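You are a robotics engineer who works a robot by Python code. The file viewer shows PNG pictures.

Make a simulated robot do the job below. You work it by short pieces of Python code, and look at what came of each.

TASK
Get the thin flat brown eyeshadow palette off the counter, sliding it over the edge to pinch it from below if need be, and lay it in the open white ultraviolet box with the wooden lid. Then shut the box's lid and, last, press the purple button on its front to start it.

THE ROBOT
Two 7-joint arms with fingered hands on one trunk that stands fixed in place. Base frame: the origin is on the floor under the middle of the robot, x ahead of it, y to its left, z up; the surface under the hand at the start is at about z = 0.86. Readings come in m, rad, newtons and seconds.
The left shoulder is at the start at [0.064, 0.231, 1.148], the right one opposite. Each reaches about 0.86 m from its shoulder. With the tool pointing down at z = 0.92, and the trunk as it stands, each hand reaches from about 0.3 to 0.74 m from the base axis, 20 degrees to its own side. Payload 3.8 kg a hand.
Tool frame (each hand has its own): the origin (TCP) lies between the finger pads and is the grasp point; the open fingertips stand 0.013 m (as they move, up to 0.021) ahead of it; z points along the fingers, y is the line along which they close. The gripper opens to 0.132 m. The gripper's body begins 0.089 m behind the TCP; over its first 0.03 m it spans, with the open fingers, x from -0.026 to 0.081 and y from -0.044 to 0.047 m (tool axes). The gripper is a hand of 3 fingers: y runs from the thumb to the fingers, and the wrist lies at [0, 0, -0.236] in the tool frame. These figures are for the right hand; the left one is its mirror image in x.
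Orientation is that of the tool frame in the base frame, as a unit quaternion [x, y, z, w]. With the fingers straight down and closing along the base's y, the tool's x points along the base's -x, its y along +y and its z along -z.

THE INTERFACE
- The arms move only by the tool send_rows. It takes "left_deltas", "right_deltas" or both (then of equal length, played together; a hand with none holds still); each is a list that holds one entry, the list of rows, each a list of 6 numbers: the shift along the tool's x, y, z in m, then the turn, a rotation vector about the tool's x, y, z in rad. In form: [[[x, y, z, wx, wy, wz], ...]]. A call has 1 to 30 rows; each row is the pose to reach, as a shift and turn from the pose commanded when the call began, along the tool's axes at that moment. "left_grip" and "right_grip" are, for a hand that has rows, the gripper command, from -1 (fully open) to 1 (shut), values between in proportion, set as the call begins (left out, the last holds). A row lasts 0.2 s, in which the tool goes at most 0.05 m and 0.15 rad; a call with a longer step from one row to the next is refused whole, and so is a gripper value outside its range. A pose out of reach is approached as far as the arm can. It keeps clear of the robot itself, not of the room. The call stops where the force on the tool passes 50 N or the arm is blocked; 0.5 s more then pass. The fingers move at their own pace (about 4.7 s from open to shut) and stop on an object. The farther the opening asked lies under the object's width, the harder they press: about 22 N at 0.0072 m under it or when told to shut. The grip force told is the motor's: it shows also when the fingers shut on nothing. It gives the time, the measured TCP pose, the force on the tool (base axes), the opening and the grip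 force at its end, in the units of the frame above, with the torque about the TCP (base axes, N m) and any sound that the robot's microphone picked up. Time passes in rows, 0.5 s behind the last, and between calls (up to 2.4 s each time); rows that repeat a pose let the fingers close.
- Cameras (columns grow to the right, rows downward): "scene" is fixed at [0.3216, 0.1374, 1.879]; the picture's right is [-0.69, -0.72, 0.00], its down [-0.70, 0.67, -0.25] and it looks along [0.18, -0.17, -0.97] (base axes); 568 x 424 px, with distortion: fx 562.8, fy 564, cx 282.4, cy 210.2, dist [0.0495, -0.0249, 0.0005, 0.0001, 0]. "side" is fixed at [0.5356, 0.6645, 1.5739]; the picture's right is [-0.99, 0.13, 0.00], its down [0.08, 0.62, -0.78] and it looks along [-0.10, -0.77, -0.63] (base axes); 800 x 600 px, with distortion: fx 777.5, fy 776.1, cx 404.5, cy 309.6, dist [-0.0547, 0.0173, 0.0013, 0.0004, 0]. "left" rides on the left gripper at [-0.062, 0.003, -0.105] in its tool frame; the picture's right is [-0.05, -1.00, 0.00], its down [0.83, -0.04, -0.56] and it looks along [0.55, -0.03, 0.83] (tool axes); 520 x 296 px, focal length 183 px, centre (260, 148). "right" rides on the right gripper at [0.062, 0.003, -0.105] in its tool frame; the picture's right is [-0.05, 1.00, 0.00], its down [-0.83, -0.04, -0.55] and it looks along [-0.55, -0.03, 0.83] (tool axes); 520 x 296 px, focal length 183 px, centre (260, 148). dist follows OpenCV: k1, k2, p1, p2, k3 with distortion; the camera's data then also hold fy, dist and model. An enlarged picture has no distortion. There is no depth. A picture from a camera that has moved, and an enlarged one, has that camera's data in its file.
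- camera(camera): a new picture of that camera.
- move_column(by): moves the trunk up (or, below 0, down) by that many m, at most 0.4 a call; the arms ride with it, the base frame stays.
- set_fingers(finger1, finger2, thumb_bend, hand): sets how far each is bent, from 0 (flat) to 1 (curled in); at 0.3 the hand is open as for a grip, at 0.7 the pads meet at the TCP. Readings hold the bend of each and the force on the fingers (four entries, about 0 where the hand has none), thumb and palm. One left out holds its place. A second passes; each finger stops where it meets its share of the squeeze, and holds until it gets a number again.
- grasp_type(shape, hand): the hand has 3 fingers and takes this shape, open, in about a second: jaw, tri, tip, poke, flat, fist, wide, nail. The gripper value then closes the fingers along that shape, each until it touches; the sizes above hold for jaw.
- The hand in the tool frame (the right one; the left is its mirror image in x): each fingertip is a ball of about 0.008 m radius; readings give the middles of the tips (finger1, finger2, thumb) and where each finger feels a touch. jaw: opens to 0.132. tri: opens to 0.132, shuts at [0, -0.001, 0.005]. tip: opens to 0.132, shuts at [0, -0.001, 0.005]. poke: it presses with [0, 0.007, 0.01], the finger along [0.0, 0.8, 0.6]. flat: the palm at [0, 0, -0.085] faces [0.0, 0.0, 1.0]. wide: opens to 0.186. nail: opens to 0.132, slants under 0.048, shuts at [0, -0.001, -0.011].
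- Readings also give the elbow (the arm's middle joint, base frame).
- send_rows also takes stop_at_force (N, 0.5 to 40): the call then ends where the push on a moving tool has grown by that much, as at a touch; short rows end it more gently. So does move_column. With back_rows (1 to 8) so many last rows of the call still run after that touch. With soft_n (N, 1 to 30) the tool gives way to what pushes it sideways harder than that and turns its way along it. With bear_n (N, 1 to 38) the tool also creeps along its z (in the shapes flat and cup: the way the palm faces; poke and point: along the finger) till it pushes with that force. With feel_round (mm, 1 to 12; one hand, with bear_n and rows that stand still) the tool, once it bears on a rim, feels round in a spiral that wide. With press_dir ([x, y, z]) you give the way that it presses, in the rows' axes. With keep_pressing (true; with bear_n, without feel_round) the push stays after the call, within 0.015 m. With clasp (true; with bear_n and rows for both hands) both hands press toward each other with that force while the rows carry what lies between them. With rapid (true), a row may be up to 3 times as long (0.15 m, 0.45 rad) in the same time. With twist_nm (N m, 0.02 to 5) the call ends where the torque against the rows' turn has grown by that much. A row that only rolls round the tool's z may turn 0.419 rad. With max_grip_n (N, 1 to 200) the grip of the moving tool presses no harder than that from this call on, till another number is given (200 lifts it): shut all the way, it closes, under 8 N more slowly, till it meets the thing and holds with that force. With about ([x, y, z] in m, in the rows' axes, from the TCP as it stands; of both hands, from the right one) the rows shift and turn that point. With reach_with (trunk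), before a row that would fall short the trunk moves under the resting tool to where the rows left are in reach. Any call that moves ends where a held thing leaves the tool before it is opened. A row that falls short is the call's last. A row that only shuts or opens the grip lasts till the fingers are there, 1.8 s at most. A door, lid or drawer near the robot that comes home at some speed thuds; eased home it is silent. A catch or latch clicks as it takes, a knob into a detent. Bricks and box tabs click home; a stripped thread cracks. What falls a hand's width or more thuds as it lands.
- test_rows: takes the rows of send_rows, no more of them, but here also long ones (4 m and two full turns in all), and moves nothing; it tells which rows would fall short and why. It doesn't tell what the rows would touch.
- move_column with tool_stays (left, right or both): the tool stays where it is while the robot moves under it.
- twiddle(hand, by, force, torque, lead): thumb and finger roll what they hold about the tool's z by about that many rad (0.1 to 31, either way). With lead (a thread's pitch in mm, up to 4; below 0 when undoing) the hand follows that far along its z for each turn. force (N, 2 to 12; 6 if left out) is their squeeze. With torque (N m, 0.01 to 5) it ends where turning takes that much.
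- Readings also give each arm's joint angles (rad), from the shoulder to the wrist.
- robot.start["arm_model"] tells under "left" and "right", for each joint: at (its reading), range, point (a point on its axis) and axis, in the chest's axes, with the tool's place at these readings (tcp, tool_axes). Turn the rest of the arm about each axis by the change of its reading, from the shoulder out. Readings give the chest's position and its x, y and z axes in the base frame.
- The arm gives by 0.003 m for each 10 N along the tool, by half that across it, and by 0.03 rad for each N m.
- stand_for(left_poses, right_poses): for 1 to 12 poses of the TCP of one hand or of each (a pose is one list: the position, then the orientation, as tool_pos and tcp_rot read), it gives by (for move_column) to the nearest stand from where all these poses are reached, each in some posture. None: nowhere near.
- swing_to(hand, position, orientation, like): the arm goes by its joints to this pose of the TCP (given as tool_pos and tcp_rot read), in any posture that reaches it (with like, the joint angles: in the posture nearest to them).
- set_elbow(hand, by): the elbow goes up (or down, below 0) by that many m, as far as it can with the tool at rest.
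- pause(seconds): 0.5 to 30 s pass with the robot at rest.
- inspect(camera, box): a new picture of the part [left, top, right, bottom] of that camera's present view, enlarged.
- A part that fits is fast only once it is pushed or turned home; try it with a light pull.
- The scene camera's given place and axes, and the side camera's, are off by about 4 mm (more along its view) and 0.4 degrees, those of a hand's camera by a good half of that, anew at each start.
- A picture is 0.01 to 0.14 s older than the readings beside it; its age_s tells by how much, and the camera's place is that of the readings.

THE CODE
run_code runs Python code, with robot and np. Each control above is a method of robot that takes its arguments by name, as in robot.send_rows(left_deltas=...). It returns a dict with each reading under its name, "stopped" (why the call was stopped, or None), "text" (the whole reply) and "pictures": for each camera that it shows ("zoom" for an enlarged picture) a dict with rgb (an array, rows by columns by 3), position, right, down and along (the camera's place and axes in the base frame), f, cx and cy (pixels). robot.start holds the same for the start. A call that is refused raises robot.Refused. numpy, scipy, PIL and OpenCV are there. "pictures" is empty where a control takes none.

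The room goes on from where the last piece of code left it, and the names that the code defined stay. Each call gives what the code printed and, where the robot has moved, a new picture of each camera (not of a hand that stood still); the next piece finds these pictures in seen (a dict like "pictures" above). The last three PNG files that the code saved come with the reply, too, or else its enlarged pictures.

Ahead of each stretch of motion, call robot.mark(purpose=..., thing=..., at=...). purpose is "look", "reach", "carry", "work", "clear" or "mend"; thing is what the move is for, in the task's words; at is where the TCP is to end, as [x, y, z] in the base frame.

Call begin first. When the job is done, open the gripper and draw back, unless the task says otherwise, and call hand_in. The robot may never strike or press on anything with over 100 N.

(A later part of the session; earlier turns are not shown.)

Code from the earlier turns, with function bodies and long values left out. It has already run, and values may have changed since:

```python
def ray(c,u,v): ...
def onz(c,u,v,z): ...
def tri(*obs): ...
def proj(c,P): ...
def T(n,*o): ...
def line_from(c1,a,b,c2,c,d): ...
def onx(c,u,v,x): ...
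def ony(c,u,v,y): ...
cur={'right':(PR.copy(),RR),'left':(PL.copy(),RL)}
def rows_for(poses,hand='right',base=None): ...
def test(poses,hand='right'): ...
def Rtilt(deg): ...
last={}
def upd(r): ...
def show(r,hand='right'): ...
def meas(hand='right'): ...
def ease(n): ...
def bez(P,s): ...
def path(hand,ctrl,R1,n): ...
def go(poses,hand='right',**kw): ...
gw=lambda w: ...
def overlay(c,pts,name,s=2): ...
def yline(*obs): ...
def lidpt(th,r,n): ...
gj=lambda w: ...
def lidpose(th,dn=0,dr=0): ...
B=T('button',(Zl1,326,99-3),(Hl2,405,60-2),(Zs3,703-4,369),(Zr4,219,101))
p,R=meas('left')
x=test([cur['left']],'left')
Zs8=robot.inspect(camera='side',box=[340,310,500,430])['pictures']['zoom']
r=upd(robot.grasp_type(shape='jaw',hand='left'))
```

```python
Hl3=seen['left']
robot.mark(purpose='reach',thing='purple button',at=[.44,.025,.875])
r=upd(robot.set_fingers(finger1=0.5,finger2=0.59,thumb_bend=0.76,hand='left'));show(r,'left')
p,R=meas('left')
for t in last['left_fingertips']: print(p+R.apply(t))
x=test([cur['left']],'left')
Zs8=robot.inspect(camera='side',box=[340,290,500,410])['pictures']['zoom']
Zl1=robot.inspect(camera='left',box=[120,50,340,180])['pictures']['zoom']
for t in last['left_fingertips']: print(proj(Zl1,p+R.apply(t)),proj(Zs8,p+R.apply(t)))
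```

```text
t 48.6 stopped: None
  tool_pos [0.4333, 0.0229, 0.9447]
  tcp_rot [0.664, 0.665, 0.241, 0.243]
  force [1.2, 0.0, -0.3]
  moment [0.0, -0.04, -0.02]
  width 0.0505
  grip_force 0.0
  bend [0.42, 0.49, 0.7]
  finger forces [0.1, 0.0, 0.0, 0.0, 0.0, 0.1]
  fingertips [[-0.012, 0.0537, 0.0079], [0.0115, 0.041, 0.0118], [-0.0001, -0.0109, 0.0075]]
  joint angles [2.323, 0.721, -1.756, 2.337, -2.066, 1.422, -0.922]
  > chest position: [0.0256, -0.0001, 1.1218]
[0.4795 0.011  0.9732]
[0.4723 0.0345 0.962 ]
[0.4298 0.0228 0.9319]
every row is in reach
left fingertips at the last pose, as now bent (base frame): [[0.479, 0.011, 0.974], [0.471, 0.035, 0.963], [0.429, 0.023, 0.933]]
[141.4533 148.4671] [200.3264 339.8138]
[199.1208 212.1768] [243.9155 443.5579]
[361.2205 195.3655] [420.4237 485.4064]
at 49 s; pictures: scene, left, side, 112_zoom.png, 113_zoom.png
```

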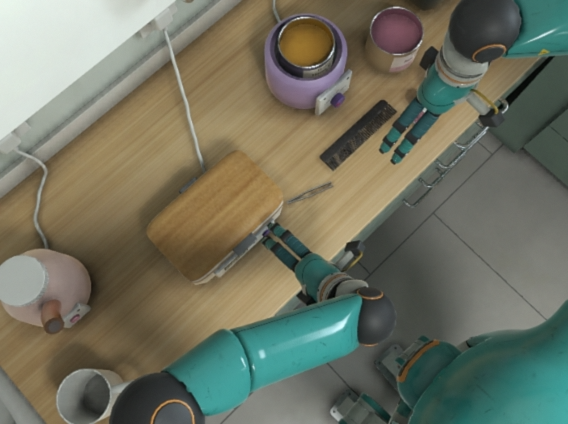

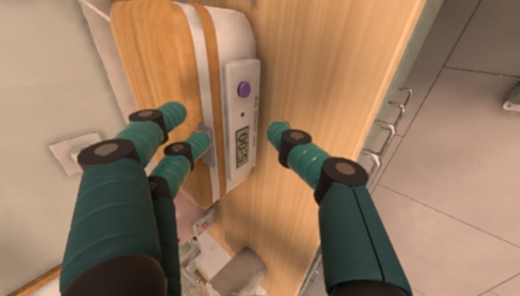

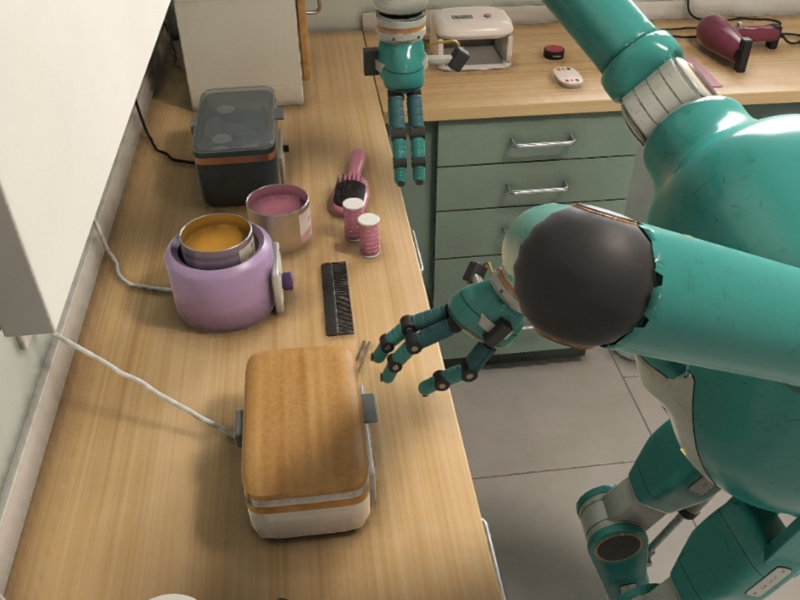

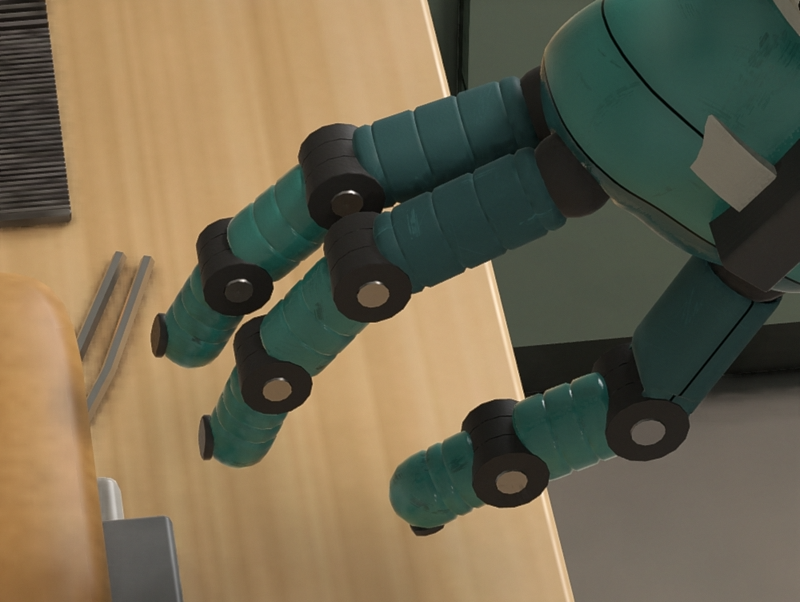

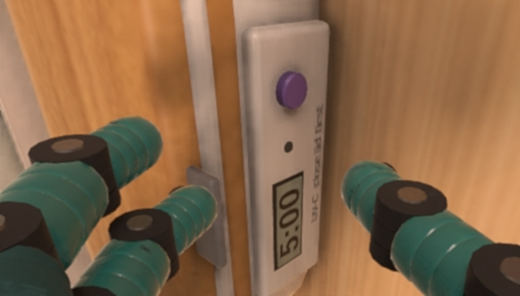

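```python
print('button',onx(Zl1,293,89-4,.4945))
f1=np.array(last['left_fingertips'][0]);Rb=Rtilt(18)
Pb=np.array([.474,.0128,.8965])-Rb.apply(f1)
print(Pb,[Pb+Rb.apply(t) for t in last['left_fingertips']])
robot.mark(purpose='reach',thing='purple button',at=list(map(float,Pb)))
poses=path('left',[[Pb[0]-.004,Pb[1],.915],Pb],Rb,10)
x=test(poses,'left')
if 'every row' in x['text']: r=go(poses,'left')
p,R=meas('left')
Zs8=robot.inspect(camera='side',box=[330,340,490,460])['pictures']['zoom']
Zl1=robot.inspect(camera='left',box=[80,40,300,170])['pictures']['zoom']
for t in last['left_fingertips']: print(p+R.apply(t),proj(Zl1,p+R.apply(t)),proj(Zs8,p+R.apply(t)))
print(proj(Zl1,B))
```

```text
button [0.4945 0.0099 0.8952]
[0.4205 0.0248 0.8874] [array([0.474 , 0.0128, 0.8965]), array([0.4631, 0.0363, 0.8889]), array([0.4124, 0.0247, 0.8769])]
every row is in reach
left fingertips at the last pose, as now bent (base frame): [[0.475, 0.011, 0.897], [0.463, 0.035, 0.89], [0.413, 0.023, 0.878]]
t 51.1 stopped: None
  tool_pos [0.4218, 0.0242, 0.8886]
  tcp_rot [0.698, 0.699, 0.11, 0.111]
  force [0.3, 0.1, 0.1]
  moment [0.04, -0.01, 0.0]
  width 0.0268
  grip_force 0.0
  bend [0.5, 0.59, 0.76]
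  finger forces [0.0, 0.0, 0.0, 0.0, 0.0, 0.0]
  fingertips [[-0.0123, 0.0414, 0.0046], [0.0117, 0.0266, 0.0055], [0.0, 0.0009, -0.0009]]
  joint angles [2.203, 0.766, -1.733, 2.147, -1.765, 1.215, -1.241]
  > left joints allow a turn about the tool's z of: [1.745, -4.363]
  > chest position: [0.0267, 0.0005, 1.1209]
[0.4626 0.012  0.897 ] [277.0435 177.1146] [326.8816 319.339 ]
[0.4488 0.0359 0.8916] [335.433  248.5711] [396.7828 402.4115]
[0.4224 0.0242 0.8897] [418.9093 231.5609] [498.8867 361.5526]
[189.5475 157.5547]
at 51 s; pictures: scene, left, side, 117_zoom.png, 118_zoom.png
```

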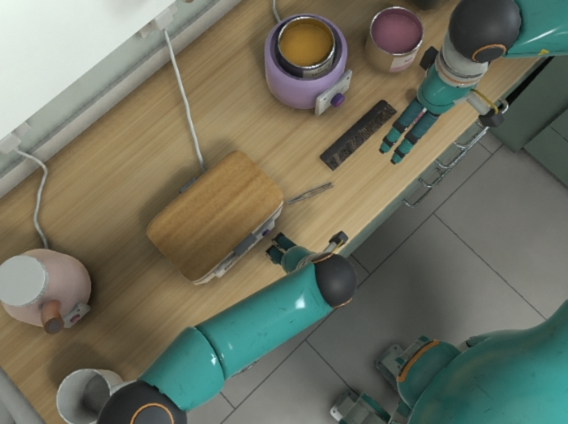

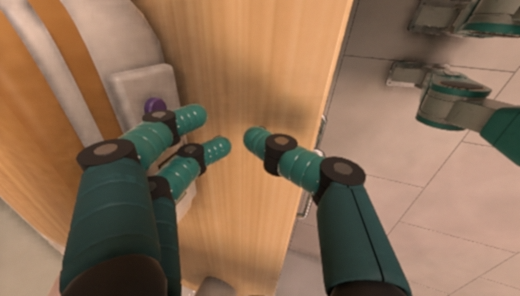

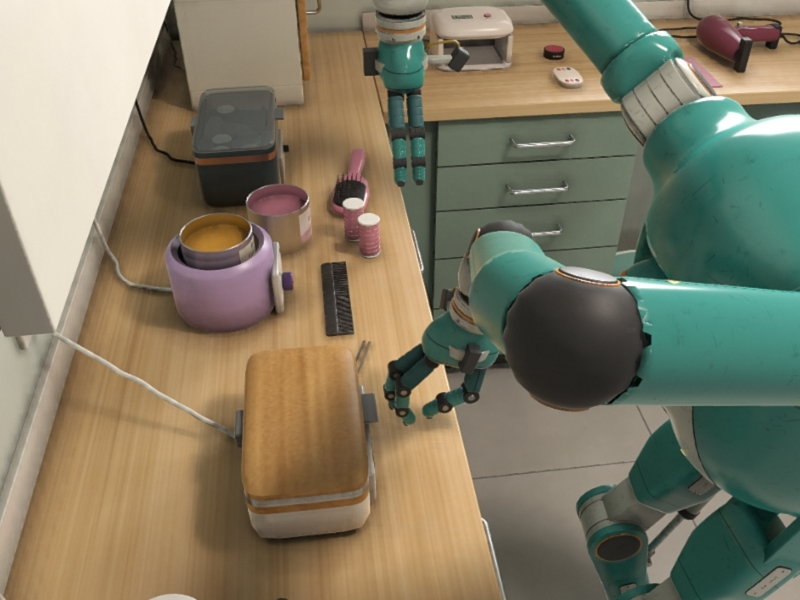

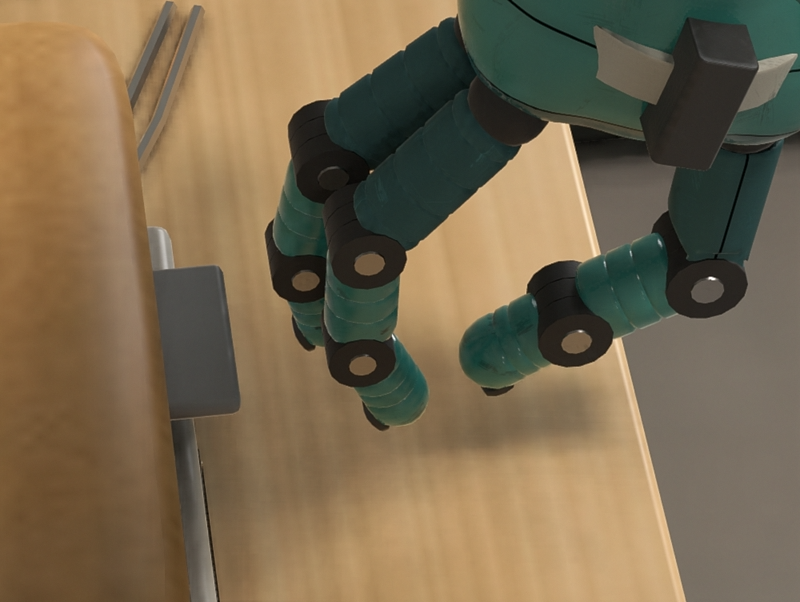

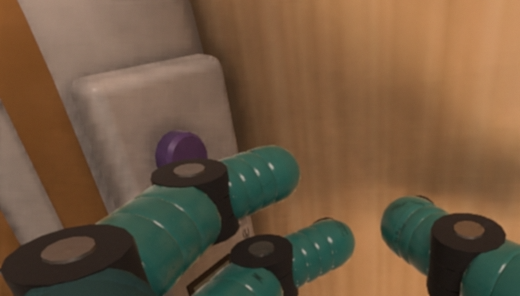

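```python
J={}
for n,uv,y in [('f1 j2',(333,177),.023),('f1 j3',(305,280),.022),('f2 j2',(369,263),.047),('f2 j3',(363,365),.046),('t j2',(707,289),.035),('t j3',(576,341),.034),('t nail',(498,393),.0242),('f1 nail',(299,335),.012)]:
    J[n]=R.inv().apply(ony(Zs8,uv[0]-2,uv[1],y)-p)
f1=np.array(last['left_fingertips'][0]);J['f2']=np.array(last['left_fingertips'][1]);J['t']=np.array(last['left_fingertips'][2])
print('button',onx(Zl1,183,154-3,.4945))
for tilt in (32,35,38):
    Rb=Rtilt(tilt);Pb=np.array([.489,.0118,.896])-Rb.apply(f1)
    print(tilt,{n:np.round((Pb+Rb.apply(v))[[0,2]],4).tolist() for n,v in J.items()})
```

```text
button [0.4945 0.01   0.8966]
32 {'f1 j2': [0.4749, 0.9522], 'f1 j3': [0.4896, 0.9213], 'f2 j2': [0.4709, 0.9465], 'f2 j3': [0.4804, 0.9137], 't j2': [0.3992, 0.8966], 't j3': [0.4324, 0.8899], 't nail': [0.4548, 0.8687], 'f1 nail': [0.4971, 0.8935], 'f2': [0.4769, 0.8874], 't': [0.4517, 0.8792]}
35 {'f1 j2': [0.472, 0.9514], 'f1 j3': [0.4882, 0.9213], 'f2 j2': [0.4683, 0.9454], 'f2 j3': [0.4795, 0.9133], 't j2': [0.3993, 0.8919], 't j3': [0.4328, 0.887], 't nail': [0.4563, 0.867], 'f1 nail': [0.4973, 0.8939], 'f2': [0.4774, 0.8868], 't': [0.4527, 0.8773]}
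38 {'f1 j2': [0.4691, 0.9504], 'f1 j3': [0.4869, 0.9212], 'f2 j2': [0.4658, 0.9443], 'f2 j3': [0.4786, 0.9127], 't j2': [0.3996, 0.8872], 't j3': [0.4333, 0.884], 't nail': [0.4579, 0.8653], 'f1 nail': [0.4974, 0.8944], 'f2': [0.4779, 0.8862], 't': [0.4537, 0.8754]}
at 51 s; pictures: none, as the robot has not moved
```

```python
Rb=Rtilt(36)
tp=lambda x,R_=Rb:(np.array([x,.0118,.896])-R_.apply(f1),R_)
robot.mark(purpose='work',thing='purple button',at=list(map(float,tp(.490)[0])))
poses=[tp(.462+(.481-.462)*s,Rtilt(18+18*s)) for s in np.linspace(0,1,7)[1:]]
poses+=[tp(x) for x in np.arange(.483,.4931,.00125)]
poses+=[tp(.493),tp(.486),tp(.477),tp(.470)]
r=go(poses,'left',stop_at_force=5,back_rows=3)
Zl1=robot.inspect(camera='left',box=[100,50,320,230])['pictures']['zoom']
Zc8=robot.inspect(camera='scene',box=[195,200,295,290])['pictures']['zoom']
```

```text
t 55.6 stopped: None
  tool_pos [0.4325, 0.0219, 0.8755]
  tcp_rot [0.671, 0.674, 0.218, 0.219]
  force [-0.1, -0.1, -0.3]
  moment [-0.04, 0.01, 0.0]
  width 0.0266
  grip_force 0.1
  bend [0.5, 0.59, 0.76]
  finger forces [0.0, 0.0, 0.0, 0.1, 0.0, 0.0]
  fingertips [[-0.0109, 0.0397, 0.0048], [0.0117, 0.0266, 0.0055], [0.0, 0.0009, -0.0009]]
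  joint angles [2.189, 0.654, -1.836, 2.274, -2.185, 1.377, -0.89]
  > left joints allow a turn about the tool's z of: [2.967, -4.538]
  > chest position: [0.0264, 0.0005, 1.1212]
  > heard: click
at 56 s; pictures: scene, left, side, 121_zoom.png, 122_zoom.png
```

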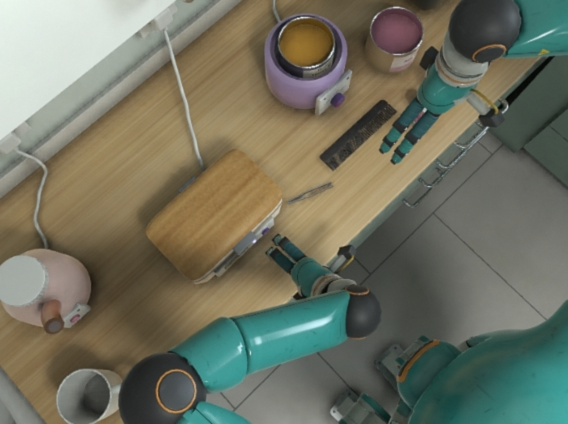

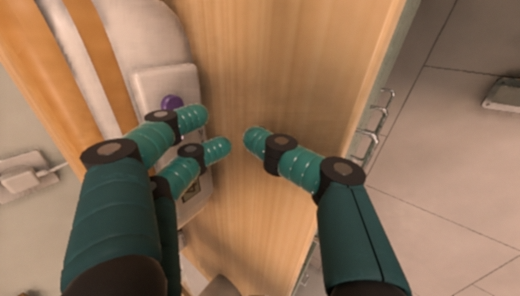

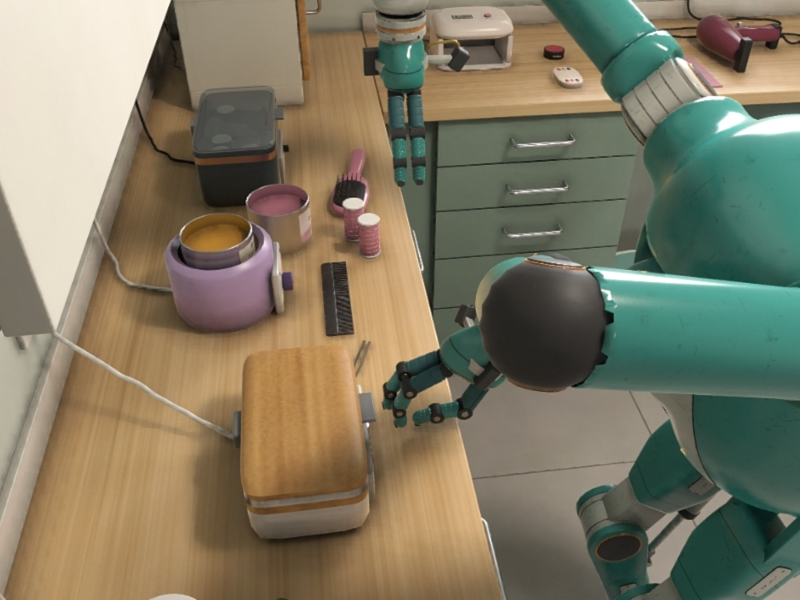

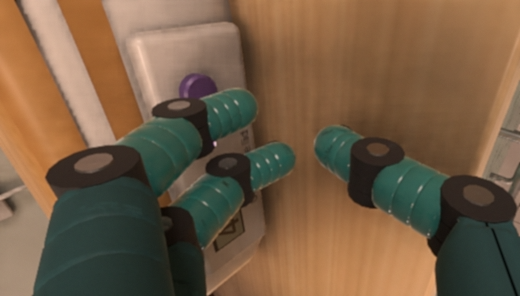

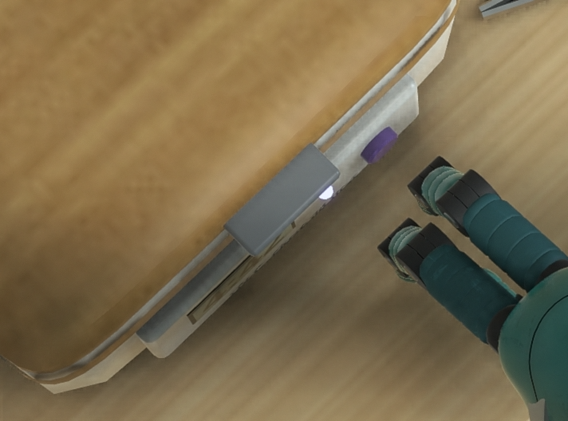

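```python
robot.mark(purpose='clear',thing='purple button',at=[.40,.09,1.04])
p0=cur['left'][0]
pa=np.array([.42,.035,.955])
r=go([(p0+(pa-p0)*s,Rtilt(36-4*s)) for s in (.1,.33,.65,1)],'left')
pb=np.array([.40,.09,1.04])
r=go([(pa+(pb-pa)*s,Rtilt(32-10*s)) for s in np.sin(np.linspace(0,np.pi/2,10)[1:])],'left',left_grip=-1)
Zl1=robot.inspect(camera='left',box=[130,0,330,130])['pictures']['zoom']
Zr=robot.inspect(camera='right',box=[380,70,520,150])['pictures']['zoom']
Zs8=robot.inspect(camera='side',box=[210,330,450,550])['pictures']['zoom']
```

```text
t 57.0 stopped: None
  tool_pos [0.4201, 0.0337, 0.9546]
  tcp_rot [0.68, 0.679, 0.194, 0.195]
  force [0.2, -0.3, -0.6]
  moment [-0.03, 0.04, 0.02]
  width 0.0273
  grip_force 0.0
  bend [0.5, 0.59, 0.76]
  finger forces [0.1, 0.0, 0.0, 0.0, 0.0, 0.1]
  fingertips [[-0.0122, 0.0406, 0.0052], [0.0117, 0.0266, 0.0055], [0.0, 0.0009, -0.0009]]
  joint angles [2.346, 0.813, -1.705, 2.33, -1.88, 1.346, -1.058]
  > left joints allow a turn about the tool's z of: [2.094, -4.363]
  > chest position: [0.0267, 0.0005, 1.1213]
t 59.0 stopped: None
  tool_pos [0.4016, 0.089, 1.0405]
  tcp_rot [0.693, 0.695, 0.134, 0.136]
  force [0.4, 0.4, 1.1]
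  moment [0.02, -0.03, -0.02]
  width 0.1318
  grip_force 0.1
  bend [0.3, 0.3, 0.3]
  finger forces [0.0, 0.1, 0.1, 0.0, 0.0, 0.0]
  fingertips [[-0.0116, 0.0748, 0.0056], [0.0124, 0.0735, 0.0045], [0.0003, -0.0749, 0.004]]
  joint angles [2.471, 1.122, -1.574, 2.309, -1.431, 1.358, -1.445]
  > left joints allow a turn about the tool's z of: [1.571, -4.538]
  > chest position: [0.0266, 0.0005, 1.1208]
at 59 s; pictures: scene, left, side, 126_zoom.png, 127_zoom.png, 128_zoom.png
```

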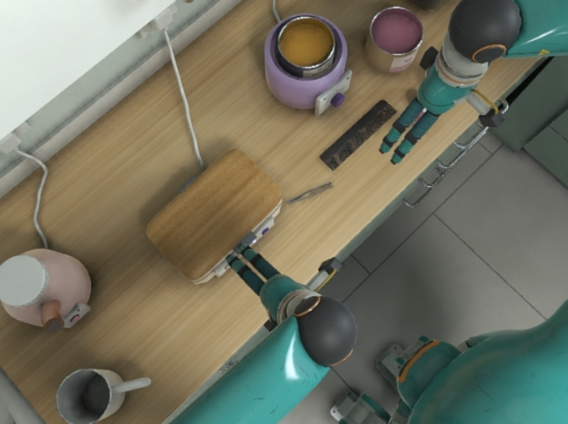

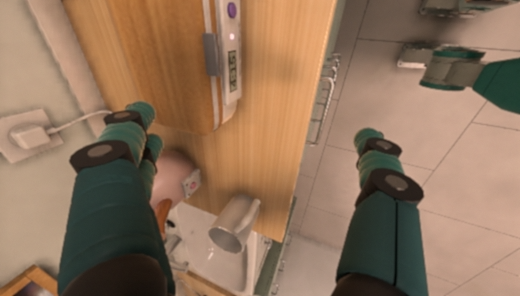

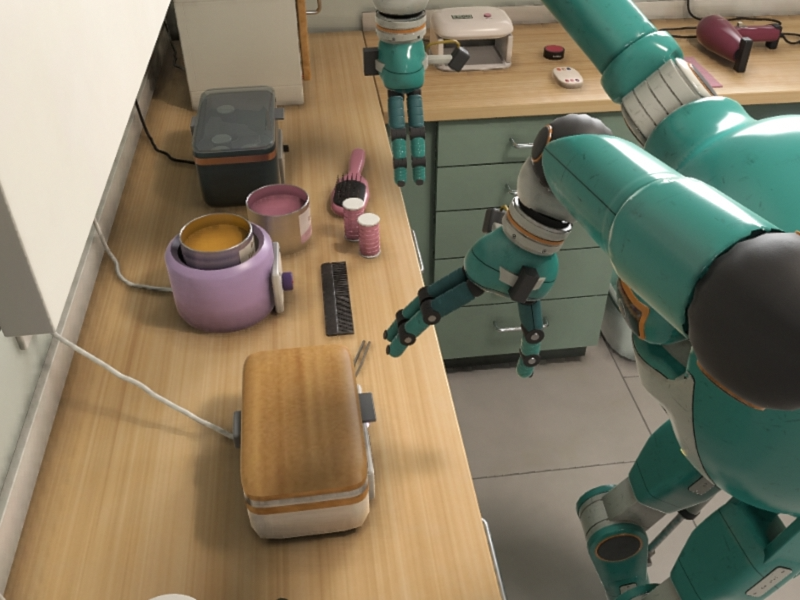

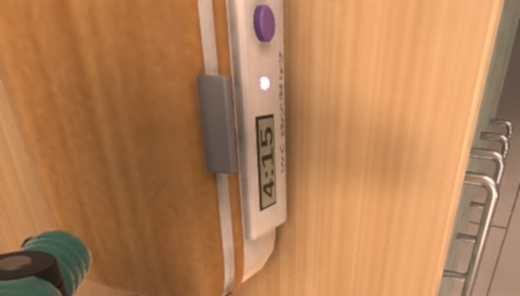

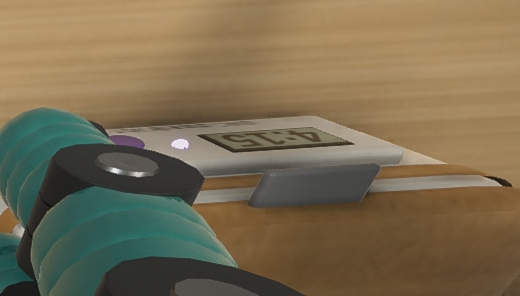

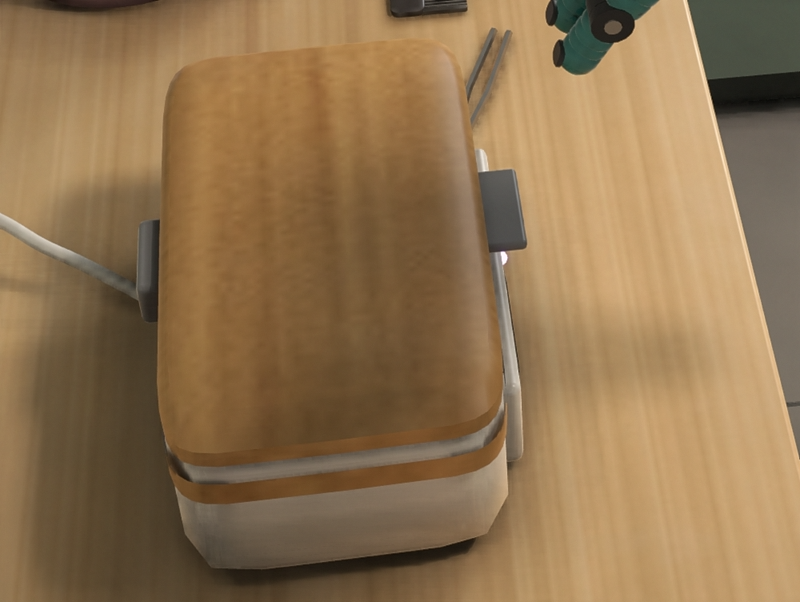

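Request:
hand_in()

```text
Handed in.
```

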